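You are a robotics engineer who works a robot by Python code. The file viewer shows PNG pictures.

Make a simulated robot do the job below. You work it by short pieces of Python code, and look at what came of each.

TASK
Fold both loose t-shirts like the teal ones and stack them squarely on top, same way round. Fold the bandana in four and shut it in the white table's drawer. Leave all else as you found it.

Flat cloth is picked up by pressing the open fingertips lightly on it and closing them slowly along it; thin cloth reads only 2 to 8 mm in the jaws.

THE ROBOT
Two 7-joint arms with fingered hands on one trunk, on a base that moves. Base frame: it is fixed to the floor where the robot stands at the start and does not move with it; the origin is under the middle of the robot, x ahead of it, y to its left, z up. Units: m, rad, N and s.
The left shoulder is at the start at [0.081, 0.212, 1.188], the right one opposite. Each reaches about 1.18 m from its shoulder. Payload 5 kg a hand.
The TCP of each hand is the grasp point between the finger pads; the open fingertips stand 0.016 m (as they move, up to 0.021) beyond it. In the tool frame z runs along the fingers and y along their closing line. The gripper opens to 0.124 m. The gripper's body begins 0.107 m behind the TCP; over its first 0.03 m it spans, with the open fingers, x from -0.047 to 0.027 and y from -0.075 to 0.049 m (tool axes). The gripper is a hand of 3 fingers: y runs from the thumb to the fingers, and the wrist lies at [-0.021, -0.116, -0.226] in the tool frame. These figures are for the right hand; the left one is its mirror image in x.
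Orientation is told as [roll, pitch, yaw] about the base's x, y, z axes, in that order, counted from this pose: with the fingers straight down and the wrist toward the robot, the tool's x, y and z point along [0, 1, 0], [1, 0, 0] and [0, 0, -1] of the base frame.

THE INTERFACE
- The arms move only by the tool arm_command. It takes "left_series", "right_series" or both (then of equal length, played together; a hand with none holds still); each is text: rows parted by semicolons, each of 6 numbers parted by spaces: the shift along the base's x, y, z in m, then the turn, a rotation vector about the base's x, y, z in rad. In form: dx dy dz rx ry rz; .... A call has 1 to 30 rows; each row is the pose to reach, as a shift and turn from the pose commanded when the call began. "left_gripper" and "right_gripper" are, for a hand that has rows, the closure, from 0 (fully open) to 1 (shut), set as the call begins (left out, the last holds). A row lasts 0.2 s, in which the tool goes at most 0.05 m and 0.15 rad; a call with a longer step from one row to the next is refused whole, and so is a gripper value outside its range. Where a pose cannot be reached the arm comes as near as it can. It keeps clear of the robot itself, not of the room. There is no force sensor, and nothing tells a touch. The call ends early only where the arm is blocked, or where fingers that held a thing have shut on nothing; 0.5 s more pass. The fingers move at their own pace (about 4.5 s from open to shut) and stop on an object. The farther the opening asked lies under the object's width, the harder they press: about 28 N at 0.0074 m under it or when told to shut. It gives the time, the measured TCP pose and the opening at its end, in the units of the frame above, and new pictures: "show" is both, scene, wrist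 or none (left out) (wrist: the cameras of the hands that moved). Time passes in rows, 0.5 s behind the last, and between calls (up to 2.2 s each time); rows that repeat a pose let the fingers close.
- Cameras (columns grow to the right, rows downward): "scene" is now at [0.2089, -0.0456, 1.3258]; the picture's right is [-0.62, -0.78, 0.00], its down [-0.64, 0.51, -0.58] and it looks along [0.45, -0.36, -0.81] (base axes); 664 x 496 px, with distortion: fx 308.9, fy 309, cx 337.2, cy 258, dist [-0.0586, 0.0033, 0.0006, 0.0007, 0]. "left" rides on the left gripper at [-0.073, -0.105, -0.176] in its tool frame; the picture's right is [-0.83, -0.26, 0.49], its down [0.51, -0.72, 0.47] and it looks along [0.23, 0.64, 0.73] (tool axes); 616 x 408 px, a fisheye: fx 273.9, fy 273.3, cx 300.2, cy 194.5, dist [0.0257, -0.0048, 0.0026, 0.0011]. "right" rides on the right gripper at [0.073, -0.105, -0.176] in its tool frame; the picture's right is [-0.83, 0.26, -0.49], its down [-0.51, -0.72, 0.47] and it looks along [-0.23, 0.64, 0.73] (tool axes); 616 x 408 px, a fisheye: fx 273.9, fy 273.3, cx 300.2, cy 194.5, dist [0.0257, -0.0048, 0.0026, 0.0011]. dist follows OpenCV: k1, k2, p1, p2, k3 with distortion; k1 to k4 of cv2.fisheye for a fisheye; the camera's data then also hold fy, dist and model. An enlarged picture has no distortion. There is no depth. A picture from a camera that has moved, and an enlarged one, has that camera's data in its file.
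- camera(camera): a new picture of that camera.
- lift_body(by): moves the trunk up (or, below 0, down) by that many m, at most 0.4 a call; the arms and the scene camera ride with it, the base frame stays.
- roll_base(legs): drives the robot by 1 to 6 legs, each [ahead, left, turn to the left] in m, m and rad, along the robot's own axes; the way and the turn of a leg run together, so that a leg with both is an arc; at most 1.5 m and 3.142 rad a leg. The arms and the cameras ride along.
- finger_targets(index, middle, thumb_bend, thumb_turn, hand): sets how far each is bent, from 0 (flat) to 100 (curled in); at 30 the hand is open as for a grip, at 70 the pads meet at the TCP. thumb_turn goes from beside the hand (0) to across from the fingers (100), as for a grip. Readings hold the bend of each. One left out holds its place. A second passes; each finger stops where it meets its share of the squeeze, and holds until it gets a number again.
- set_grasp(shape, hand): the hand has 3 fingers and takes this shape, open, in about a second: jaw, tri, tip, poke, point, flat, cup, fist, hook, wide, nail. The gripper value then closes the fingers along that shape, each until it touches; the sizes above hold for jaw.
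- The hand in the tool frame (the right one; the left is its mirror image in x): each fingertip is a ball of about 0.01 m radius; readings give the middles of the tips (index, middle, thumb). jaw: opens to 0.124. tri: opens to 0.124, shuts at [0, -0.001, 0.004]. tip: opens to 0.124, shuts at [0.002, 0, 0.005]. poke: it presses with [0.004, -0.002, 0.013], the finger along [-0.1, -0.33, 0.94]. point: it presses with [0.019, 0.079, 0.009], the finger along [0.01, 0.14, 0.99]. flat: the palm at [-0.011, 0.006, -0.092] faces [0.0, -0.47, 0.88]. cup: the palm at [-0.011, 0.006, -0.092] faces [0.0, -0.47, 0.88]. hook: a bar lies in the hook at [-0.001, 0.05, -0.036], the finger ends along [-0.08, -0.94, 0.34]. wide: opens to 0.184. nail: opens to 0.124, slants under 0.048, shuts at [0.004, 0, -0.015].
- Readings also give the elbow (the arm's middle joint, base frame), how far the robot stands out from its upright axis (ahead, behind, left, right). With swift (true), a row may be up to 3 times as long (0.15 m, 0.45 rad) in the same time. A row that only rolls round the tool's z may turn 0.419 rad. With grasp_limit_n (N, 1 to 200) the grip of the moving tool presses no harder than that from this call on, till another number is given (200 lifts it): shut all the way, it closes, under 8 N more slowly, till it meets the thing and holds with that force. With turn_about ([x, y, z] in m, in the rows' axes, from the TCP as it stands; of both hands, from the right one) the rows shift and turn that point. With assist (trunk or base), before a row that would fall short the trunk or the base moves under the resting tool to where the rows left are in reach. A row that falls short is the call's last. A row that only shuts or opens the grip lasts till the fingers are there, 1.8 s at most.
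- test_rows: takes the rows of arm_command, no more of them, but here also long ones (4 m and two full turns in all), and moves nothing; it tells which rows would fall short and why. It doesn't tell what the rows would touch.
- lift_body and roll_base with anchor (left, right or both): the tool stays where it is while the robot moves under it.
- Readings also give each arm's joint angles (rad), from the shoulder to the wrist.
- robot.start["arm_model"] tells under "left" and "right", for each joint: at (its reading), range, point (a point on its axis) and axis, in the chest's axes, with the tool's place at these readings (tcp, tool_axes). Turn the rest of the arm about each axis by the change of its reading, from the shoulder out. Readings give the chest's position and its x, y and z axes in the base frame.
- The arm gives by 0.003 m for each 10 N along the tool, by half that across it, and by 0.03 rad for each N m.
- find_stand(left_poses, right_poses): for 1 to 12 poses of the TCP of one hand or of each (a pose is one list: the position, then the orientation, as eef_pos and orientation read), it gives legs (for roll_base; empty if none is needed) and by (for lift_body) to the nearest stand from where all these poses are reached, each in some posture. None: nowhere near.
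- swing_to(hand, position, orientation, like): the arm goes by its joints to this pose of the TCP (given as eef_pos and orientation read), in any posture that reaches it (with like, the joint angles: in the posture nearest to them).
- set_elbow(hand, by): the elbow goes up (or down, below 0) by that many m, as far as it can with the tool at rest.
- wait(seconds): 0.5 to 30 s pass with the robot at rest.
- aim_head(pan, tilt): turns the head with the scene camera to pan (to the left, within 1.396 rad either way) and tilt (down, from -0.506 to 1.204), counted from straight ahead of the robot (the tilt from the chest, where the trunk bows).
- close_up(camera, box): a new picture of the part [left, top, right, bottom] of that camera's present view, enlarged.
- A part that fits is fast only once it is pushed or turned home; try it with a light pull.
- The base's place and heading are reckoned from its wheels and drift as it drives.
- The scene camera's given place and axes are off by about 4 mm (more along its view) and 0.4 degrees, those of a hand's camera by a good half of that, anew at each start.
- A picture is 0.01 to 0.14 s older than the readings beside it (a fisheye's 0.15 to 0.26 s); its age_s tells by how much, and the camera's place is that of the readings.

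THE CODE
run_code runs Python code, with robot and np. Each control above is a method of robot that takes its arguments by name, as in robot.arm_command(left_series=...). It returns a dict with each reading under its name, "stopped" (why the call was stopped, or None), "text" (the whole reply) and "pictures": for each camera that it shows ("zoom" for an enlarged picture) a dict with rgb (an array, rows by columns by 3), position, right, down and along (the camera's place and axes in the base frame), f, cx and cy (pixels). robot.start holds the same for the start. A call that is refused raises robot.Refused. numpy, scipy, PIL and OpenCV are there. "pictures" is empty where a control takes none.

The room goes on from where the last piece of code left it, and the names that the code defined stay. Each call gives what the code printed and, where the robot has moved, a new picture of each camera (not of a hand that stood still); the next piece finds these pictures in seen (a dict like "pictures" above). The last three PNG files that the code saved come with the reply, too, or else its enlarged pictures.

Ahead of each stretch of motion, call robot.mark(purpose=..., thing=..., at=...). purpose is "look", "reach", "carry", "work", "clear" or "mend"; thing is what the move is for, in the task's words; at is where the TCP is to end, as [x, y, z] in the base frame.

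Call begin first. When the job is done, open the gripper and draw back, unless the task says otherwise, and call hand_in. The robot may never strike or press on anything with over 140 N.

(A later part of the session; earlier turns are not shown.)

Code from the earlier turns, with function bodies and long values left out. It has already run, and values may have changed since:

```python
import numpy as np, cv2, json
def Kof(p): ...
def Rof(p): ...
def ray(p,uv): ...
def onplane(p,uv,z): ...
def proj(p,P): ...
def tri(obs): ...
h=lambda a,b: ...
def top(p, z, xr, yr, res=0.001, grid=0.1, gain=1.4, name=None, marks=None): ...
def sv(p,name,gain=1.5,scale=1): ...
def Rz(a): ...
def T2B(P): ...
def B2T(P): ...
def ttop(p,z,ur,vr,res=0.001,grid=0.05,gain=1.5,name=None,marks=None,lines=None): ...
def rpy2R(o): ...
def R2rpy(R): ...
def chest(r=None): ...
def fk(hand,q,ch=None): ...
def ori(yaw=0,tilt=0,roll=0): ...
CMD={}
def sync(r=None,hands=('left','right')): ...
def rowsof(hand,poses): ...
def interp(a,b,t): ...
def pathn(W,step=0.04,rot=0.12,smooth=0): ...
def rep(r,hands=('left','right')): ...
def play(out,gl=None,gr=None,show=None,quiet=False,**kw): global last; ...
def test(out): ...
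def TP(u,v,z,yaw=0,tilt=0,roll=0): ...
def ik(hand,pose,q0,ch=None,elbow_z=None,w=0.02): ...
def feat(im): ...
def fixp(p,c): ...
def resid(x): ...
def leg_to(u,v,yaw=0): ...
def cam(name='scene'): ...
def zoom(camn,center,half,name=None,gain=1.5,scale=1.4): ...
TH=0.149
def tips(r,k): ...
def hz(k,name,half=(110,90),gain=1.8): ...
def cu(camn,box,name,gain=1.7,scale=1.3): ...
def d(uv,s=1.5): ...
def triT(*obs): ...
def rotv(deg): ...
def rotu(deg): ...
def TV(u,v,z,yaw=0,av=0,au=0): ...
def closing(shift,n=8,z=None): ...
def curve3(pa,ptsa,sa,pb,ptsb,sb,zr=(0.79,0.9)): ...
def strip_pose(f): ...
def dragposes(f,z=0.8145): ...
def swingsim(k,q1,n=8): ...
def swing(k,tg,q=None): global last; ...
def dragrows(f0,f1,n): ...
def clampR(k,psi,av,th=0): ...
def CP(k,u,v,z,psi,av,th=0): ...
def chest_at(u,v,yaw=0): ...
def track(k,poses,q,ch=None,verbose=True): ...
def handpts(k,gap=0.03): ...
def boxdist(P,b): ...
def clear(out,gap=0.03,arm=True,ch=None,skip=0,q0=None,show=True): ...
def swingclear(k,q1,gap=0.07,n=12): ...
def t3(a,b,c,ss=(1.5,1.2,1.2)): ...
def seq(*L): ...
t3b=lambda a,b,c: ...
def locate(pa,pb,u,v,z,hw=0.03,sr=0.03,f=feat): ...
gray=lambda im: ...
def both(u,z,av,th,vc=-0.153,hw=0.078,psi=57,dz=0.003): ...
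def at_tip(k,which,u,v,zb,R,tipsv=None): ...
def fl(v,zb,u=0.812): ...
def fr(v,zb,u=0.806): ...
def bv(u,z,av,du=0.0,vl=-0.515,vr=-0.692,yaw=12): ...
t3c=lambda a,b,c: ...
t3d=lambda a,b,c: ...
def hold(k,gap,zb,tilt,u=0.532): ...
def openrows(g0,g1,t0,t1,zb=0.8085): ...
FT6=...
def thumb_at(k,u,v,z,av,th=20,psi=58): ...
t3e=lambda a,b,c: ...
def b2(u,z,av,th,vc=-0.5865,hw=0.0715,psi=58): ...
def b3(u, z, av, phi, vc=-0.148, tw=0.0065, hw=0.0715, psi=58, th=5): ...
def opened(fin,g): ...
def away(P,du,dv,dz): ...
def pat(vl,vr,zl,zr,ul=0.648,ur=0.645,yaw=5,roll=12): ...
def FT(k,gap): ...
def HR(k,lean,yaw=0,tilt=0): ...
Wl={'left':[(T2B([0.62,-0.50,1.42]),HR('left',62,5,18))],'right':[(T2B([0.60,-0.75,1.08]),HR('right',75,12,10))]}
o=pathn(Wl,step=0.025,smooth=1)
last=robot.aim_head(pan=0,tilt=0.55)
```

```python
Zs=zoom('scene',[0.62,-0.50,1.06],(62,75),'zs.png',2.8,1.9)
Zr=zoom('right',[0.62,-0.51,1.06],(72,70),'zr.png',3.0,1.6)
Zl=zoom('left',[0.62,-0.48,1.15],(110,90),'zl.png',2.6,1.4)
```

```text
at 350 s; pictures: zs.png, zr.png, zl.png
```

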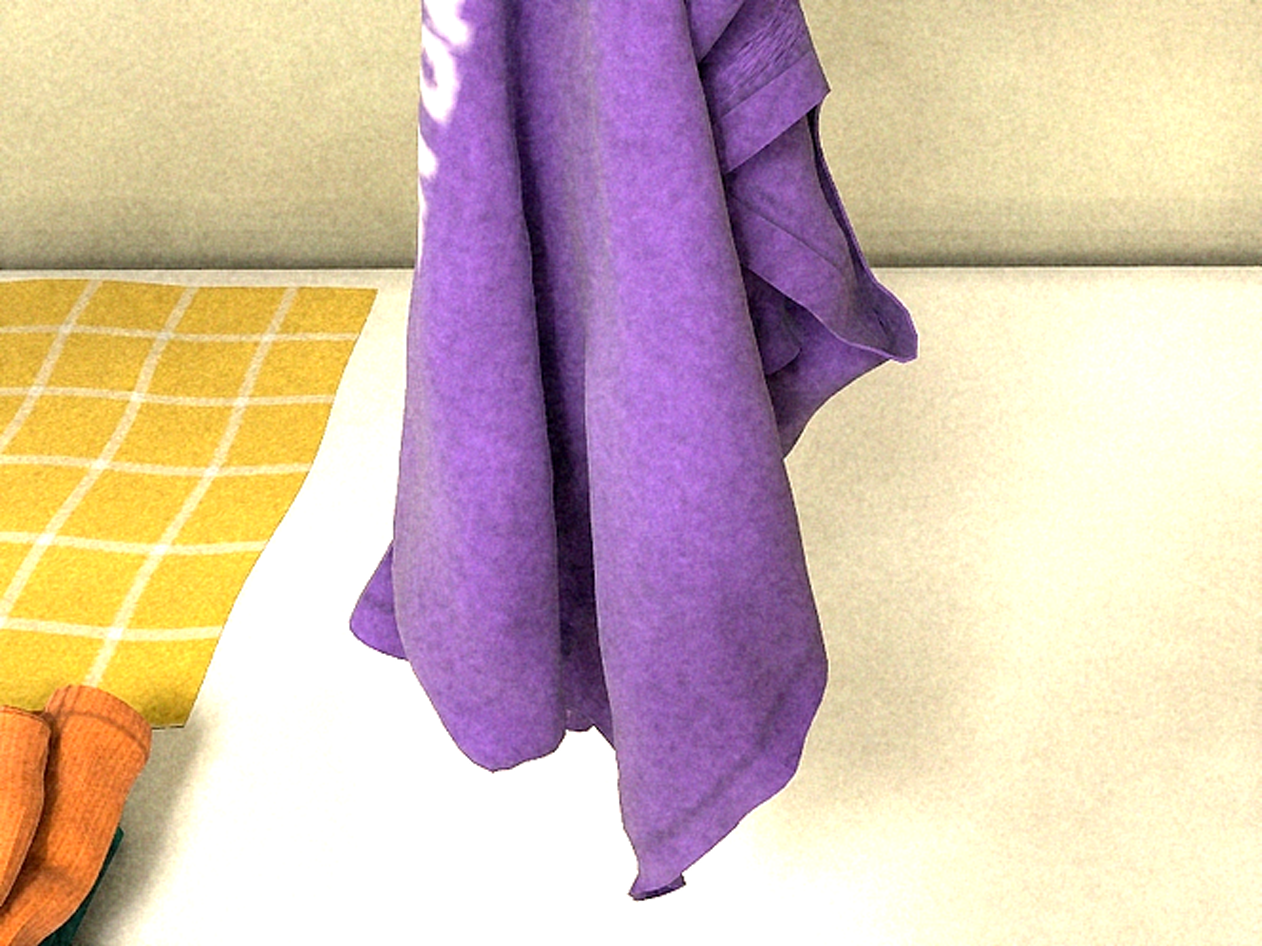

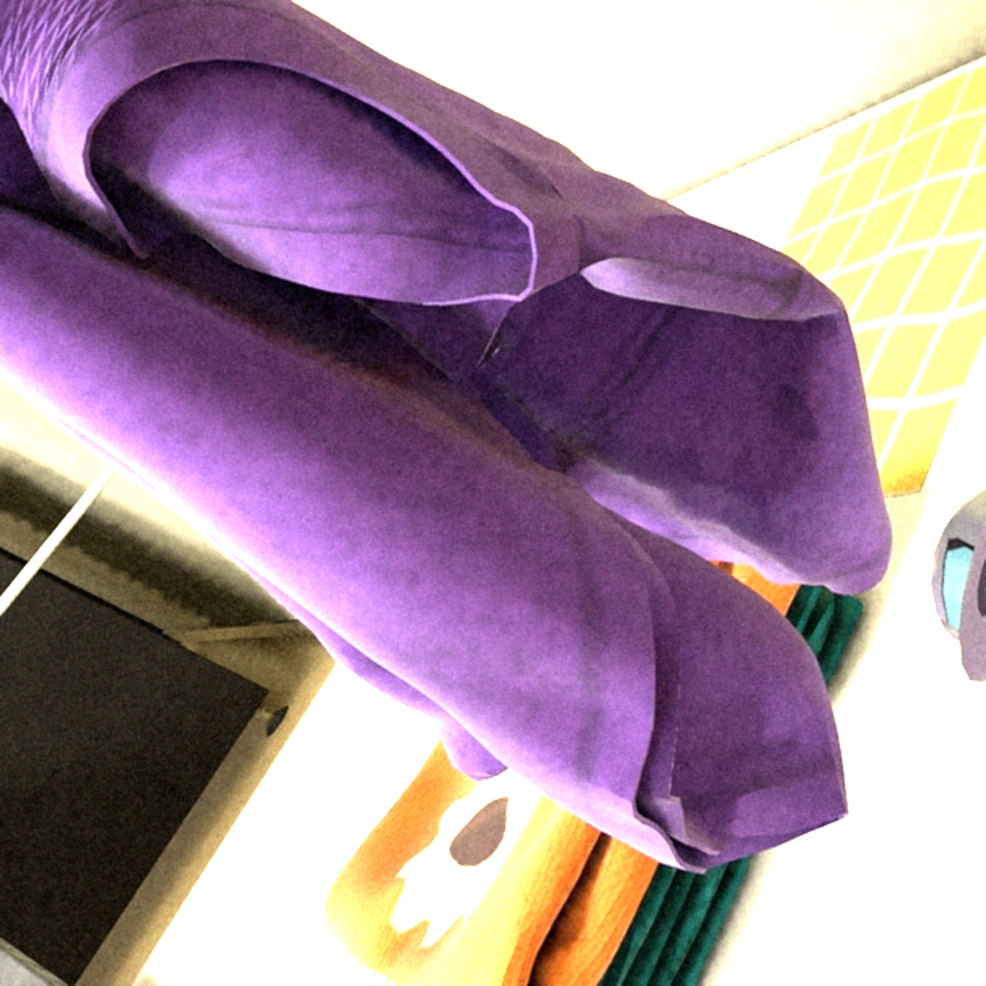

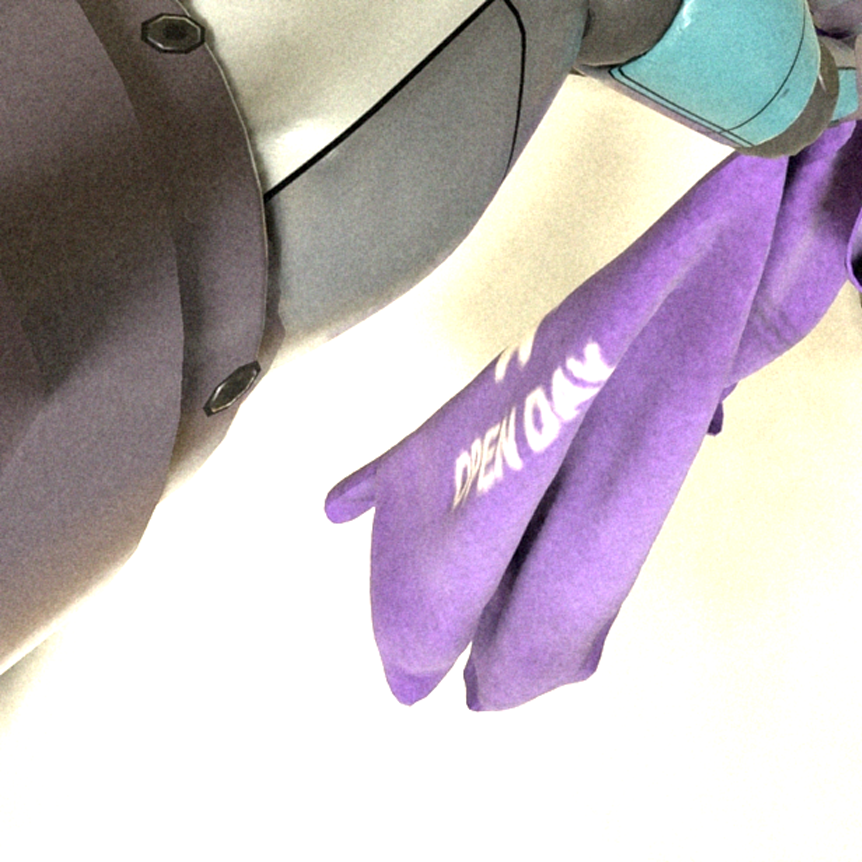

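```python
S=(1.9,1.6,1.4)
print('neck pt low',t3((908,360),(522,297),(714,432),S))
print('neck pt up',t3((828,92),(142,257),None,S))
print('hem lowest',t3((636,897),(705,870),(475,708),S), t3((685,884),(845,815),None,S))
print('hem side',t3((828,665),(655,680),(595,672),S))
print('left tip',t3((352,628),None,(330,515),S))
print('left lobe',t3((495,770),(485,778),(408,703),S))
ZrA=Zr
O=B2T(Zr['position']); print('cam',O)
for name,uv in (('rim0',(580,270)),('rim1',(700,305)),('rim2',(838,315)),('tip',(880,580)),('inner',(740,555))):
    dv=np.array(ray(Zr,[d(uv,1.6)])).reshape(-1)[-3:]; D=B2T(np.array(Zr['position'])+dv)-O
    print(name,[(O+D*(v-O[1])/D[1]).round(3).tolist() for v in (-0.56,-0.52,-0.48,-0.44)])
```

```text
neck pt low (array([ 0.6159, -0.5822,  1.1089]), array([0.0014, 0.0017, 0.0024]))
neck pt up (array([ 0.594 , -0.5606,  1.1891]), array([0.0177, 0.0177]))
hem lowest (array([ 0.5435, -0.5017,  0.9595]), array([0.0018, 0.0006, 0.0019])) (array([ 0.5695, -0.5112,  0.931 ]), array([0.0001, 0.0001]))
hem side (array([ 0.5575, -0.5559,  1.0284]), array([0.01  , 0.0093, 0.0171]))
left tip (array([ 0.6212, -0.4005,  0.9937]), array([0.0011, 0.0011]))
left lobe (array([ 0.5432, -0.4631,  1.0133]), array([0.0006, 0.0005, 0.0007]))
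cam [ 0.4995 -0.9084  1.191 ]
rim0 [[0.635, -0.56, 1.096], [0.651, -0.52, 1.085], [0.666, -0.48, 1.074], [0.682, -0.44, 1.063]]
rim1 [[0.646, -0.56, 1.064], [0.663, -0.52, 1.049], [0.679, -0.48, 1.035], [0.696, -0.44, 1.02]]
rim2 [[0.667, -0.56, 1.027], [0.686, -0.52, 1.008], [0.705, -0.48, 0.989], [0.724, -0.44, 0.971]]
tip [[0.613, -0.56, 0.981], [0.626, -0.52, 0.956], [0.639, -0.48, 0.932], [0.652, -0.44, 0.908]]
inner [[0.599, -0.56, 1.021], [0.611, -0.52, 1.002], [0.622, -0.48, 0.982], [0.634, -0.44, 0.963]]
at 350 s; pictures: none, as the robot has not moved
```

```python
tg=(T2B([0.675,-0.635,1.01]),HR('right',90,0,0))
o=pathn({'right':[tg]},step=0.025,smooth=1); test(o); clear(o,gap=0.056)
robot.mark(purpose='reach',thing='purple t-shirt, its other shoulder',at=[float(x) for x in T2B([0.68,-0.51,1.01])])
play(o)
Zr=zoom('right',[0.65,-0.51,1.02],(100,95),'zr.png',3.0,1.6)
Zs=zoom('scene',[0.62,-0.52,1.04],(62,65),'zs.png',2.4,1.5)
```

```text
7 rows: every row is in reach
right fingertips at the last pose, as now bent (base frame): [[0.79, -0.533, 1.018], [0.79, -0.533, 0.995], [0.715, -0.546, 1.01]]
right clear {} ik worst 0.0 q end [ 1.74  0.95 -1.85  1.81  1.34  0.43  1.53]
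right T [ 0.6753 -0.637   1.0098] err [ 0.0006 -0.0019 -0.0002] rot 0.004 gap 0.0556 bend [52.0, 52.0, 52.0, 100.0] q [1.733, 0.951, -1.834, 1.805, 1.325, 0.419, 1.538] elbow [ 0.3  -1.16  1.18]
at 352 s; pictures: scene, right, zr.png, zs.png
```

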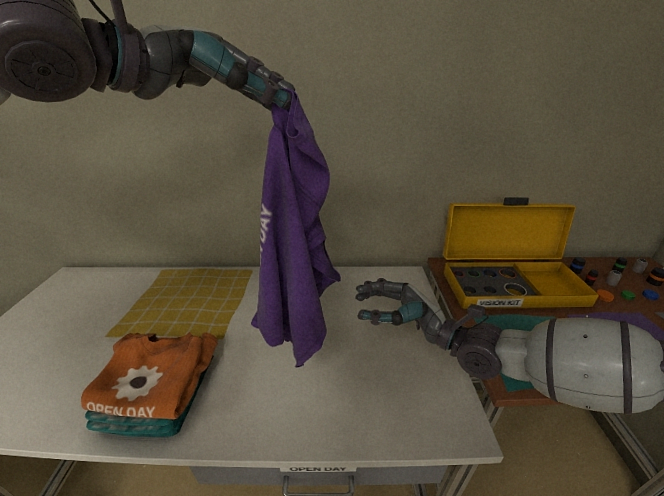

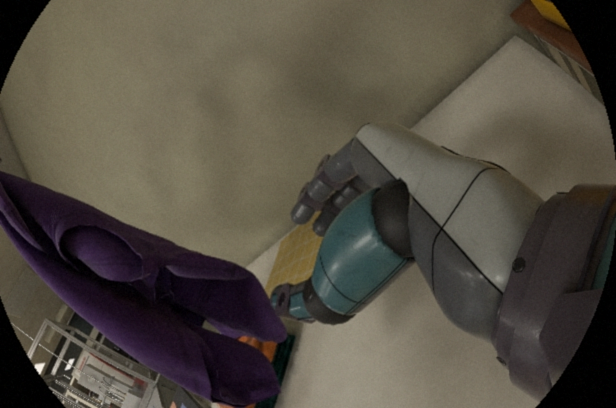

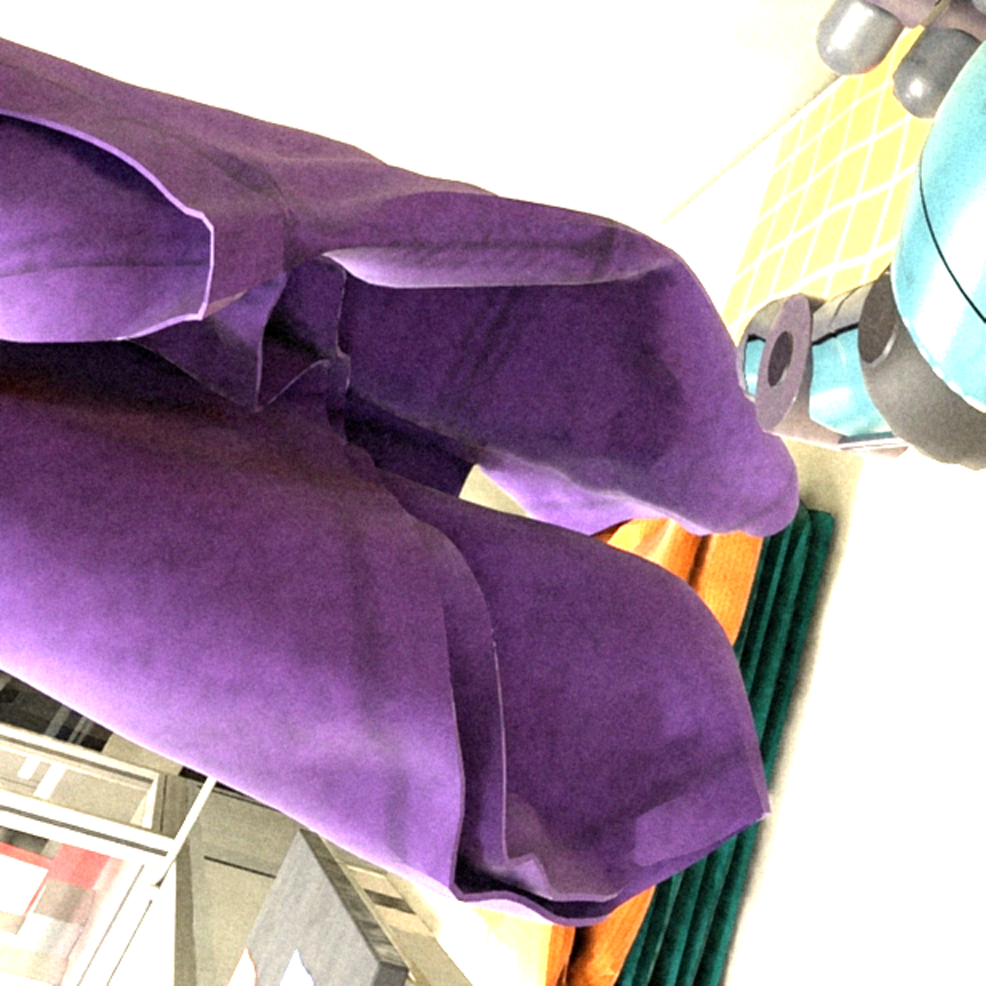

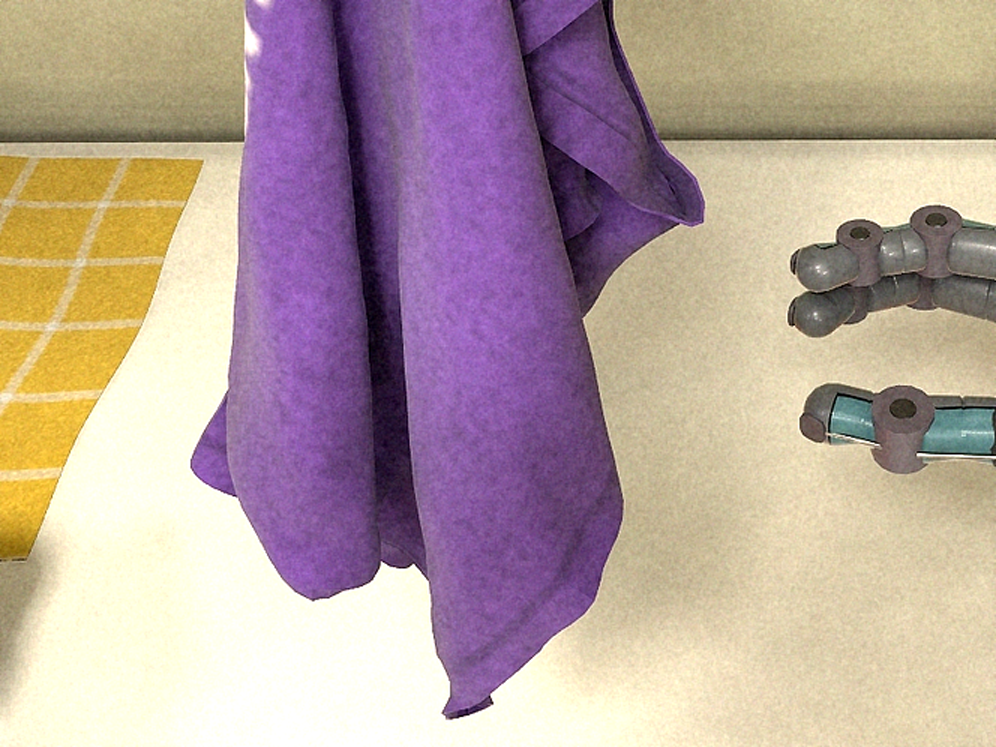

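```python
def t2(a,b,A=None,B=None,s=1.6): return triT((A or ZrA,d(a,s)),(B or Zr,d(b,s)))
print('neck',t2((522,297),(203,318)))
print('rim0',t2((580,270),(325,255)))
print('rim1',t2((700,305),(480,286)))
print('rim2',t2((838,315),(675,258)))
print('tip',t2((882,575),(795,505)))
print('kink',t2((820,585),(715,528)))
print('seamline',t2((662,312),(505,295)),t2((600,420),(440,400)))
print('hem corner',t2((845,815),(768,815)))
print('v',t2((478,368),(257,410)))
```

```text
neck (array([ 0.6122, -0.5852,  1.1097]), array([0.0009, 0.0009]))
rim0 (array([ 0.6342, -0.566 ,  1.0975]), array([0.0013, 0.0013]))
rim1 (array([ 0.6448, -0.5617,  1.0643]), array([0.0004, 0.0004]))
rim2 (array([ 0.6823, -0.5309,  1.0137]), array([0.0016, 0.0016]))
tip (array([ 0.6499, -0.4574,  0.9197]), array([0.0018, 0.0018]))
kink (array([ 0.6277, -0.4866,  0.9573]), array([0.0025, 0.0025]))
seamline (array([ 0.6624, -0.5007,  1.0515]), array([0.0002, 0.0002])) (array([ 0.6267, -0.5072,  1.054 ]), array([0.0023, 0.0023]))
hem corner (array([ 0.5695, -0.5103,  0.9299]), array([0.0005, 0.0005]))
v (array([ 0.6095, -0.5313,  1.0948]), array([0.0021, 0.0021]))
at 352 s; pictures: none, as the robot has not moved
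```

```python
def frameT(y,z):
    z=np.array(z,float); z/=np.linalg.norm(z); y=np.array(y,float); y-=z*(y@z); y/=np.linalg.norm(y)
    return Rz(TH)@np.c_[np.cross(y,z),y,z]
Rg=frameT((0.75,0.62,0.2),(-0.64,0.72,0.22)); G=T2B([0.659,-0.511,1.012])
pre=(G-0.075*Rg[:,2],Rg)
o=pathn({'right':[pre,(G,Rg)]},step=[0.025,0.013],smooth=1); test(o); clear(o,gap=0.056)
print(B2T(G+FT6['right']@Rg.T).round(3))
```

```text
13 rows: every row is in reach
right fingertips at the last pose, as now bent (base frame): [[0.741, -0.395, 1.028], [0.74, -0.389, 1.006], [0.692, -0.449, 1.005]]
right clear {'table': (0.043, 6, 13)} ik worst 0.0 q end [ 1.82  0.45 -2.09  1.21  0.76  1.22  2.25]
[[ 0.686 -0.485  1.029]
 [ 0.686 -0.478  1.006]
 [ 0.625 -0.534  1.005]]
at 352 s; pictures: scene
```

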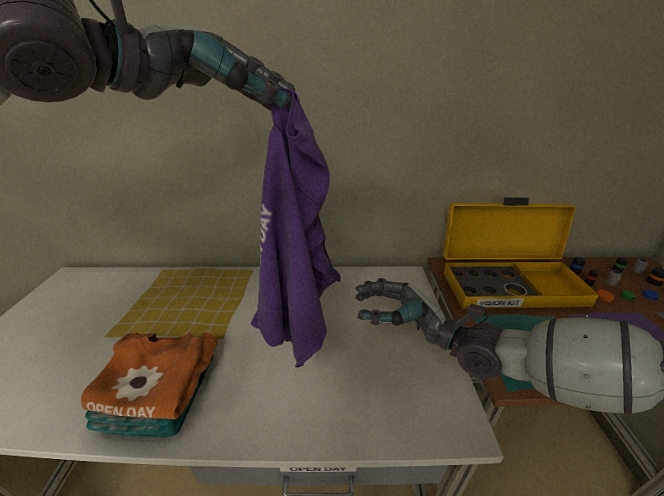

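```python
play(o)
Zr=hz('right','zr.png',(110,100),2.8)
Zs=zoom('scene',[0.65,-0.54,1.02],(52,50),'zs.png',2.4,1.5)
```

```text
right T [ 0.6593 -0.5126  1.0116] err [ 0.0005 -0.0016 -0.0004] rot 0.005 gap 0.0556 bend [52.0, 52.0, 52.0, 100.0] q [1.805, 0.456, -2.066, 1.21, 0.742, 1.208, 2.267] elbow [ 0.43 -0.98  1.17]
at 355 s; pictures: scene, right, zr.png, zs.png
```

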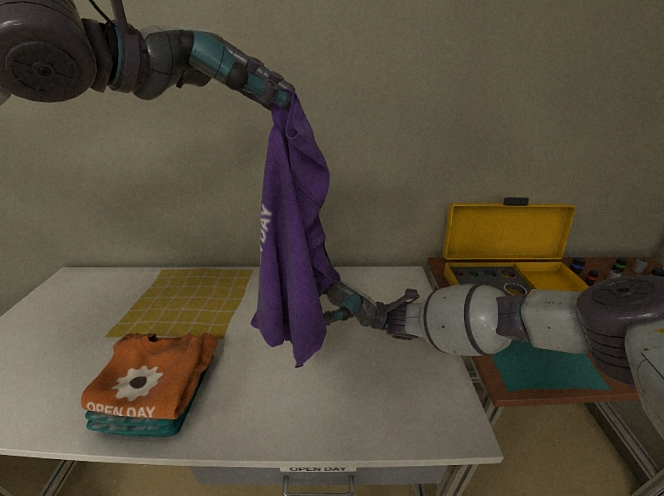

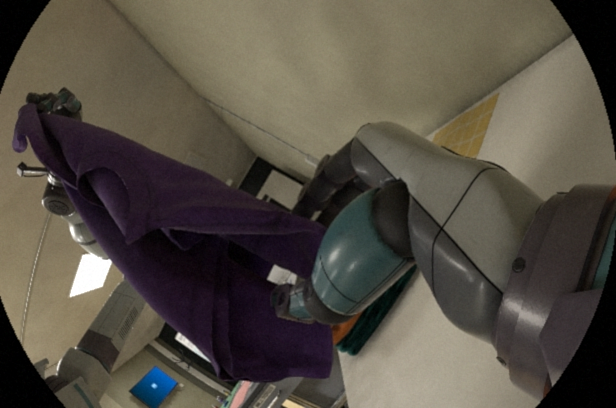

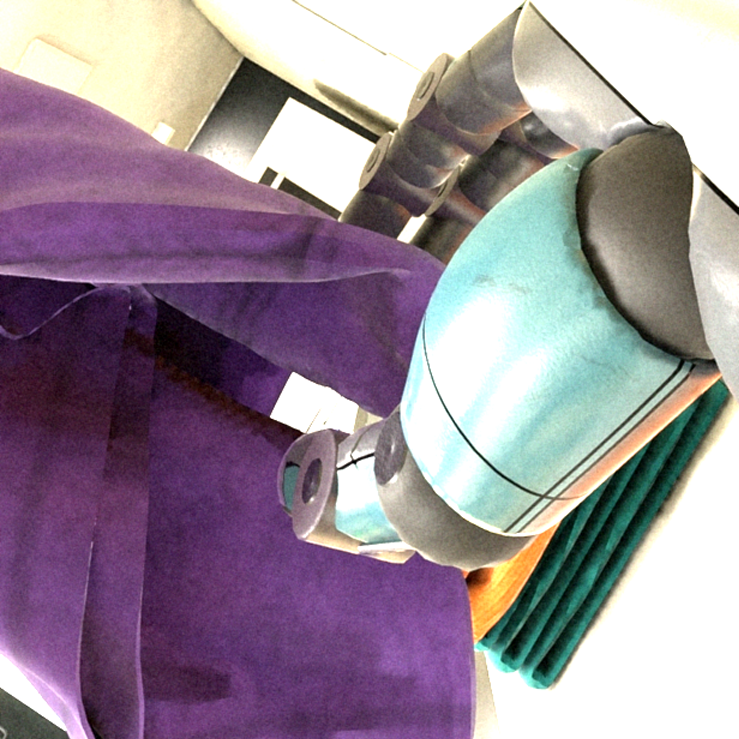

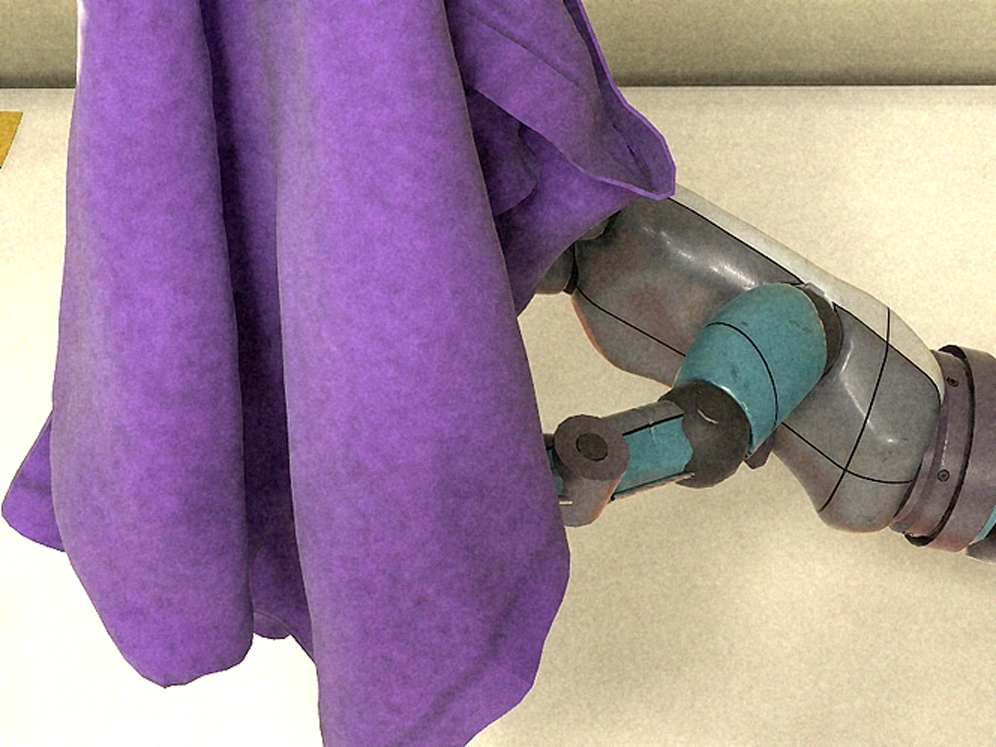

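```python
play({'right':[CMD['right']]*11},gr=1.0,quiet=True)
Zr=hz('right','zr0.png',(90,80),2.8)
def lerpR(a,b,t): return interp((np.zeros(3),a),(np.zeros(3),b),t)[1]
L0=B2T(CMD['left'][0]); L1=np.array([0.58,-0.385,1.26]); RL0=CMD['left'][1]; RL1=HR('left',70,5,12)
D0=B2T(CMD['right'][0])-L0; D1=np.array([0.0,-0.40,0.12]); RR0=CMD['right'][1]; RR1=HR('right',38,0,15)
print(np.linalg.norm(D0),np.linalg.norm(D1))
Wl={'left':[],'right':[]}
for t in np.linspace(0,1,7)[1:]:
    L=L0+(L1-L0)*t; a0=np.arctan2(-D0[1],-D0[2]); a1=np.arctan2(-D1[1],-D1[2]); a=a0+(a1-a0)*t; r=0.40+0.018*t**3
    D=np.array([D0[0]*(1-t),-r*np.sin(a),-r*np.cos(a)])
    Wl['left'].append((T2B(L),lerpR(RL0,RL1,t))); Wl['right'].append((T2B(L+D),lerpR(RR0,RR1,t)))
o=pathn(Wl,step=0.03,smooth=1); test(o); clear(o,gap=0.004)
```

```text
0.4100073170078797 0.417612260356422
24 rows: right hand would fall short: row 17, 18, 19, 20, 21, 22, 23, 24 (row 17: joint 3, 7 at its end (1 is at the shoulder); short by 0.02 m and 0.052 rad; another posture of the arm reaches the last pose; with assist the robot looks for a place from which the rows are in reach)
left fingertips at the last pose, as now bent (base frame): [[0.628, -0.317, 1.268], [0.624, -0.308, 1.244], [0.613, -0.317, 1.257]]
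right fingertips at the last pose, as now bent (base frame): [[0.685, -0.695, 1.383], [0.686, -0.716, 1.367], [0.672, -0.704, 1.374]]
left clear {} ik worst 0.0 q end [ 2.26  1.45 -1.75  2.21  1.68 -0.27  1.27]
right clear {} ik worst 0.1333 q end [ 2.94  1.19 -2.44  2.03 -0.24  0.1   2.97]
at 360 s; pictures: scene, right, zr0.png
```

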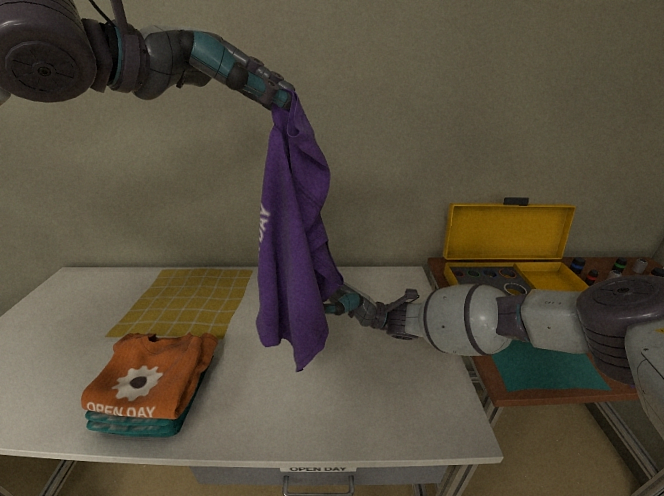

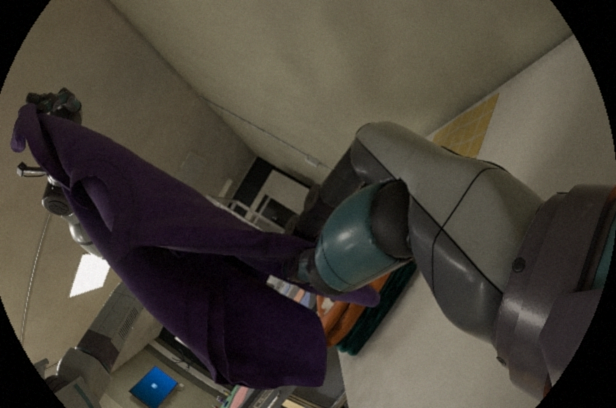

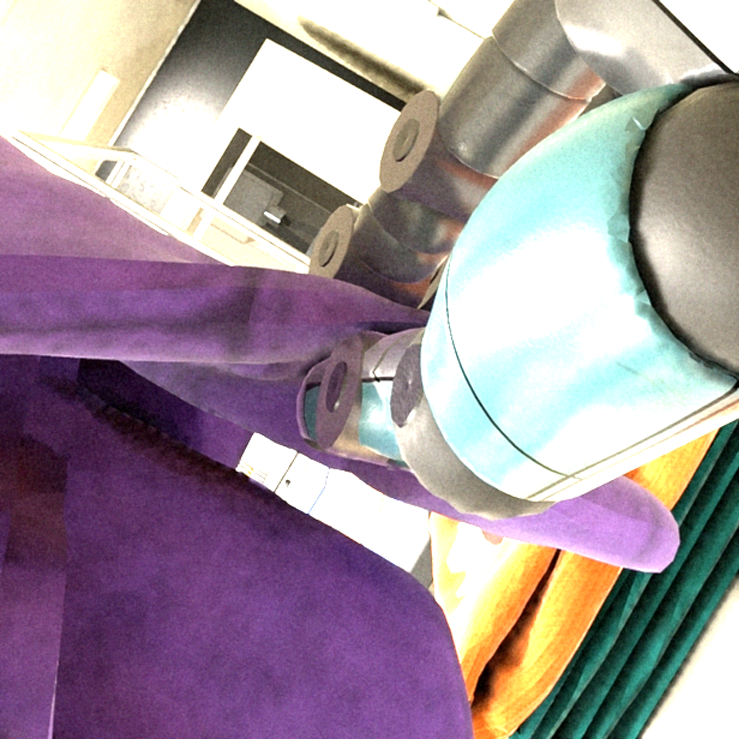

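```python
def spread(pw,RR1,L1=np.array([0.60,-0.385,1.25]),D1=np.array([0.0,-0.40,0.10]),du=0):
    Wl={'left':[],'right':[]}
    for t in np.linspace(0,1,9)[1:]:
        L=L0+(L1-L0)*t; a0=np.arctan2(-D0[1],-D0[2]); a1=np.arctan2(-D1[1],-D1[2]); a=a0+(a1-a0)*t; r=0.398+0.018*t**3
        D=np.array([D0[0]*(1-t)+du*np.sin(np.pi*t),-r*np.sin(a),-r*np.cos(a)])
        Wl['left'].append((T2B(L),lerpR(RL0,RL1,t))); Wl['right'].append((T2B(L+D),lerpR(RR0,RR1,min(1,t*pw))))
    return pathn(Wl,step=0.03,smooth=1)
for pw,RR1 in ((1.6,HR('right',40,0,15)),(2.2,HR('right',40,0,15)),(1.6,HR('right',40,15,10)),(2.2,HR('right',45,15,5))):
    o=spread(pw,RR1); r=robot.test_rows(**{k+'_series':rowsof(k,o[k][:30]) for k in o}); print(pw,len(o['left']),r['text'][:120].split('\n')[0]); clear({'right':o['right']},gap=0.004)
```

```text
1.6 24 every row is in reach
right clear {} ik worst 0.0 q end [ 2.94  1.25 -2.12  2.17  1.45 -0.75  1.44]
2.2 27 every row is in reach
right clear {} ik worst 0.0 q end [ 2.61  1.28 -1.74  2.17  1.42 -0.86  1.41]
1.6 24 right hand would fall short: row 14, 15, 16, 17, 18, 19, 20, 21, 22, 23, 24 (row 14: joint 3, 7 at its end (1 is at the 
right clear {} ik worst 0.0763 q end [ 2.94  1.09 -2.43  1.83 -0.26  0.55  2.97]
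2.2 24 right hand would fall short: row 14, 15, 16, 17, 18, 19, 20, 21, 22, 23, 24 (row 14: joint 3, 7 at its end (1 is at the 
right clear {} ik worst 0.0666 q end [ 2.94  1.06 -2.45  1.79 -0.17  0.64  2.97]
at 360 s; pictures: scene
```

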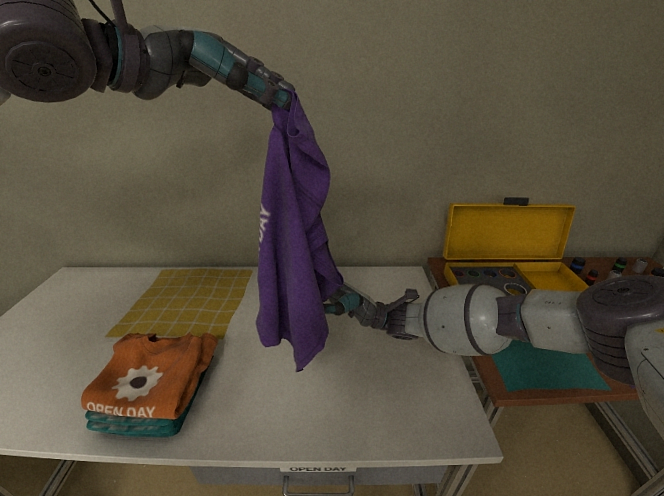

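```python
o=spread(2.2,HR('right',40,0,15))
robot.mark(purpose='work',thing='purple t-shirt, open it out between the hands',at=[float(x) for x in o['right'][-1][0]])
play(o)
Zs=zoom('scene',[0.60,-0.58,1.12],(190,170),'zs.png',2.2,1.6)
Zr=zoom('right',[0.60,-0.58,1.22],(170,150),'zr.png',2.4,1.2)
Zl=zoom('left',[0.60,-0.58,1.22],(170,150),'zl.png',2.4,1.2)
```

```text
left T [ 0.5993 -0.3866  1.2508] err [-0.0004 -0.0017  0.0008] rot 0.001 gap 0.0 bend [69.0, 72.0, 70.0, 100.0] q [2.197, 1.408, -1.726, 2.169, 1.681, -0.244, 1.241] elbow [0.11 0.1  1.29]
right T [ 0.5999 -0.789   1.3504] err [-0.     -0.0004 -0.0005] rot 0.005 gap 0.0 bend [70.0, 72.0, 70.0, 100.0] q [2.484, 1.29, -1.607, 2.168, 1.401, -0.892, 1.407] elbow [ 0.15 -1.24  1.35]
at 367 s; pictures: scene, right, left, zs.png, zr.png, zl.png
```

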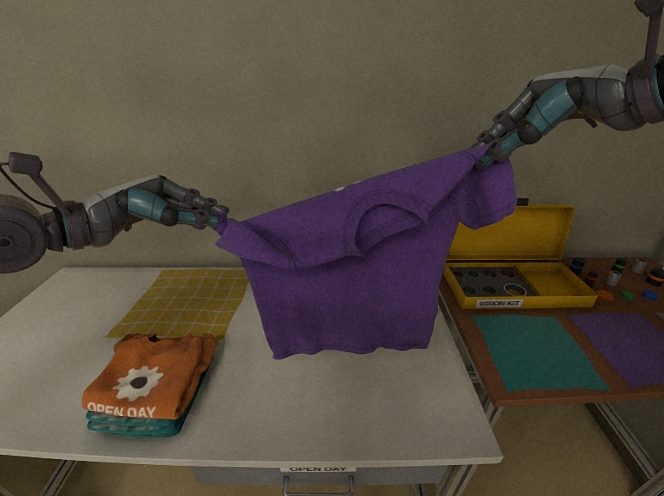

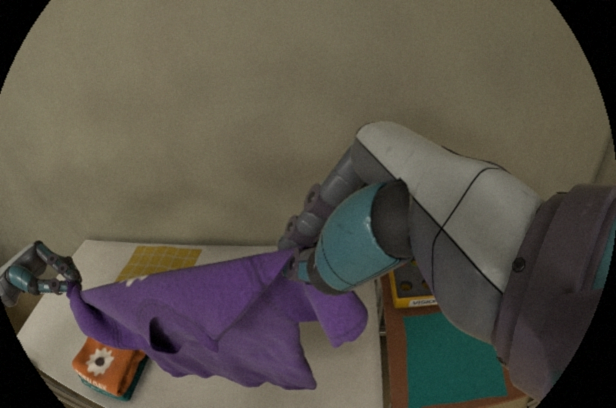

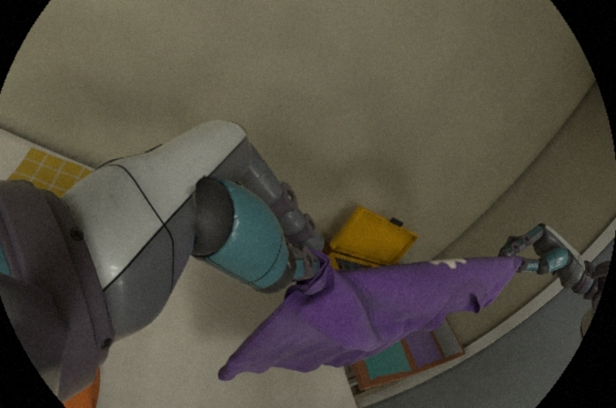

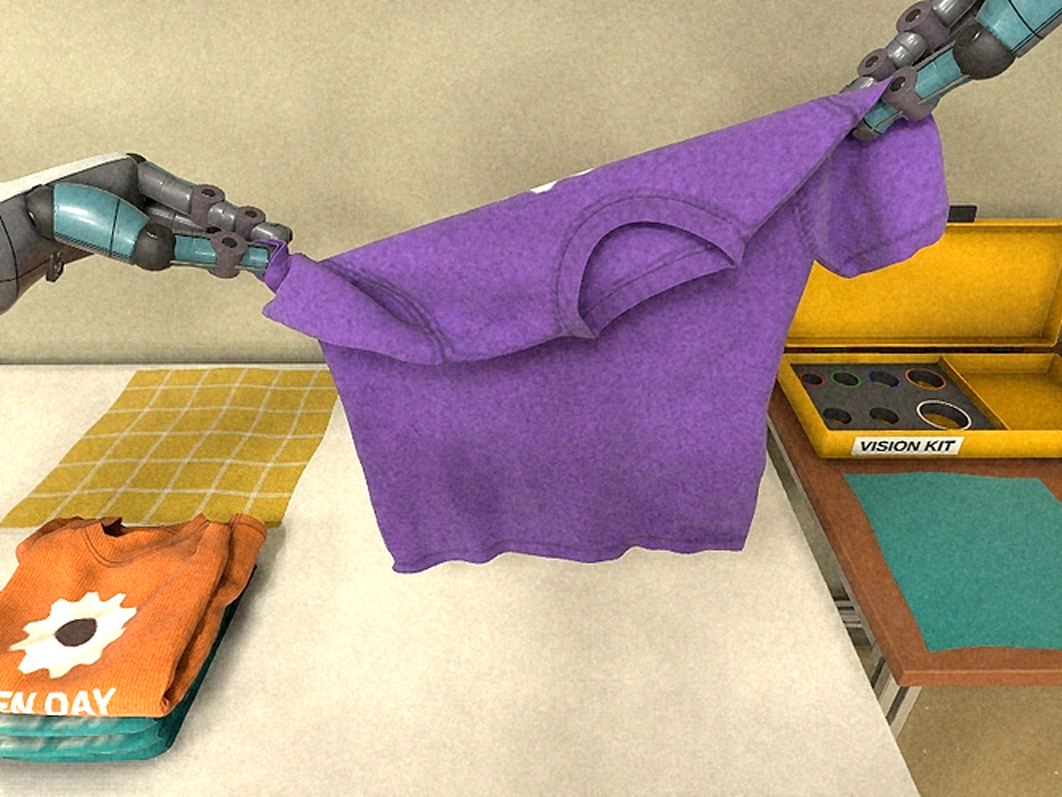

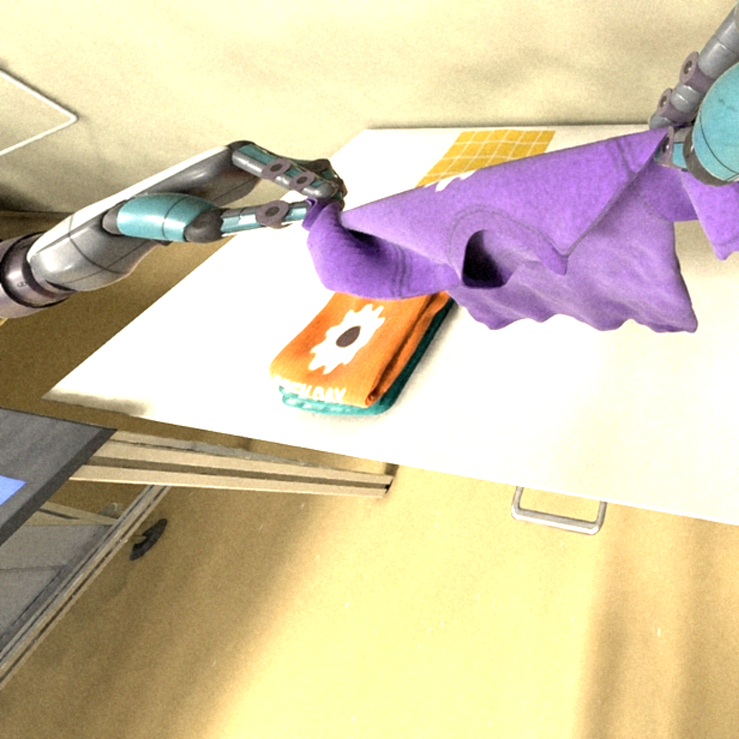

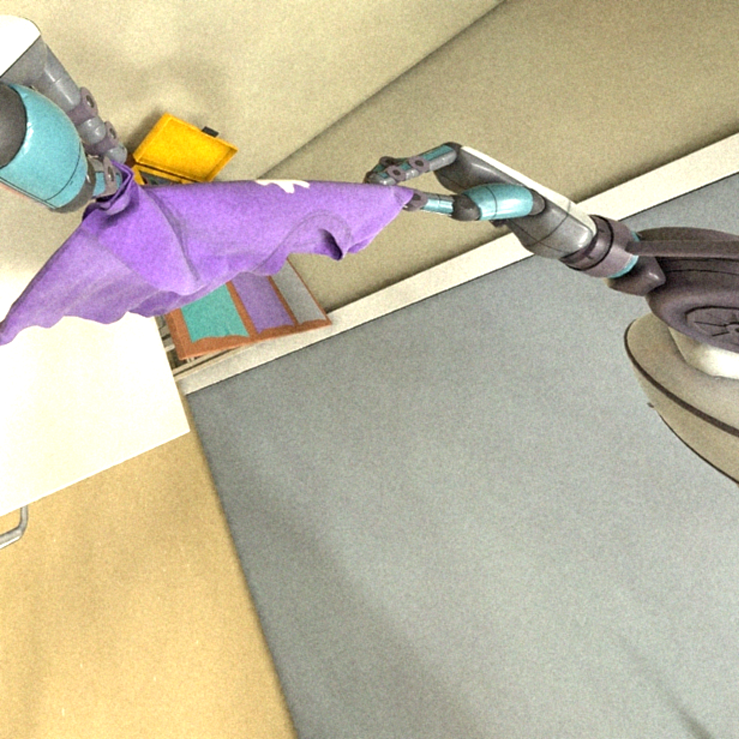

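```python
R0p=B2T(CMD['right'][0]); R1p=np.array([0.60,-0.68,1.46]); D0=B2T(CMD['left'][0])-R0p
RL0,RR0=CMD['left'][1],CMD['right'][1]; RL1=HR('left',90,-8,0); RR1=HR('right',50,-3,15)
Wl={'left':[],'right':[]}
for t in np.linspace(0,1,6)[1:]:
    P=R0p+(R1p-R0p)*t; a0=np.arctan2(D0[1],-D0[2]); a=a0+(np.radians(14)-a0)*t; r=0.412-0.007*t
    Wl['right'].append((T2B(P),lerpR(RR0,RR1,t))); Wl['left'].append((T2B(P+[0,r*np.sin(a),-r*np.cos(a)]),lerpR(RL0,RL1,t)))
o=pathn(Wl,step=0.035,smooth=1); test(o); clear(o,gap=0.004); print(B2T(o['left'][-1][0]))
```

```text
10 rows: every row is in reach
left fingertips at the last pose, as now bent (base frame): [[0.677, -0.506, 1.077], [0.674, -0.507, 1.051], [0.662, -0.509, 1.066]]
right fingertips at the last pose, as now bent (base frame): [[0.69, -0.589, 1.465], [0.69, -0.606, 1.445], [0.676, -0.595, 1.455]]
left clear {} ik worst 0.0003 q end [ 0.82  0.77 -0.69  2.14  0.46 -0.29  1.98]
right clear {} ik worst 0.0 q end [ 2.57  1.07 -1.53  2.12  1.35 -0.96  1.78]
[ 0.6   -0.582  1.067]
at 367 s; pictures: scene
```

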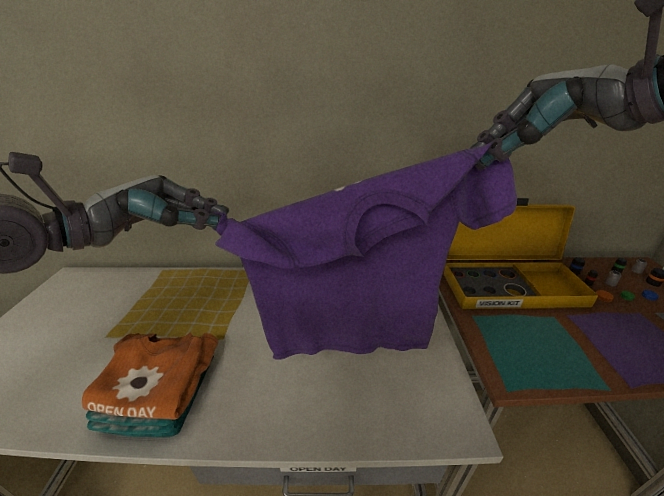

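```python
robot.mark(purpose='reach',thing='purple t-shirt, change the left grip from the cuff to the shoulder',at=[float(x) for x in T2B([0.58,-0.60,1.10])])
o=pathn(Wl,step=0.028,smooth=1)
play(o,quiet=True)
pL,RL=CMD['left']
rows=[(pL,RL)]*3; CMDs=dict(CMD)
o2=pathn({'left':[(T2B([0.595,-0.54,1.07]),RL),(T2B([0.58,-0.46,1.09]),RL)]},step=[0.012,0.025])
play({'left':rows+o2['left']},gl=0.55)
Zs=zoom('scene',[0.60,-0.65,1.14],(110,140),'zs.png',2.4,1.7)
Zl=zoom('left',[0.60,-0.62,1.12],(140,130),'zl.png',2.8,1.6)
Zr=zoom('right',[0.60,-0.64,1.15],(110,100),'zr.png',2.4,1.2)
```

```text
left T [ 0.5784 -0.4618  1.0908] err [-0.0013 -0.002   0.0008] rot 0.003 gap 0.0548 bend [52.0, 52.0, 54.0, 100.0] q [0.799, 1.115, -0.663, 2.18, 0.408, -0.061, 2.243] elbow [0.11 0.05 1.07]
at 376 s; pictures: scene, right, left, zs.png, zl.png, zr.png
```

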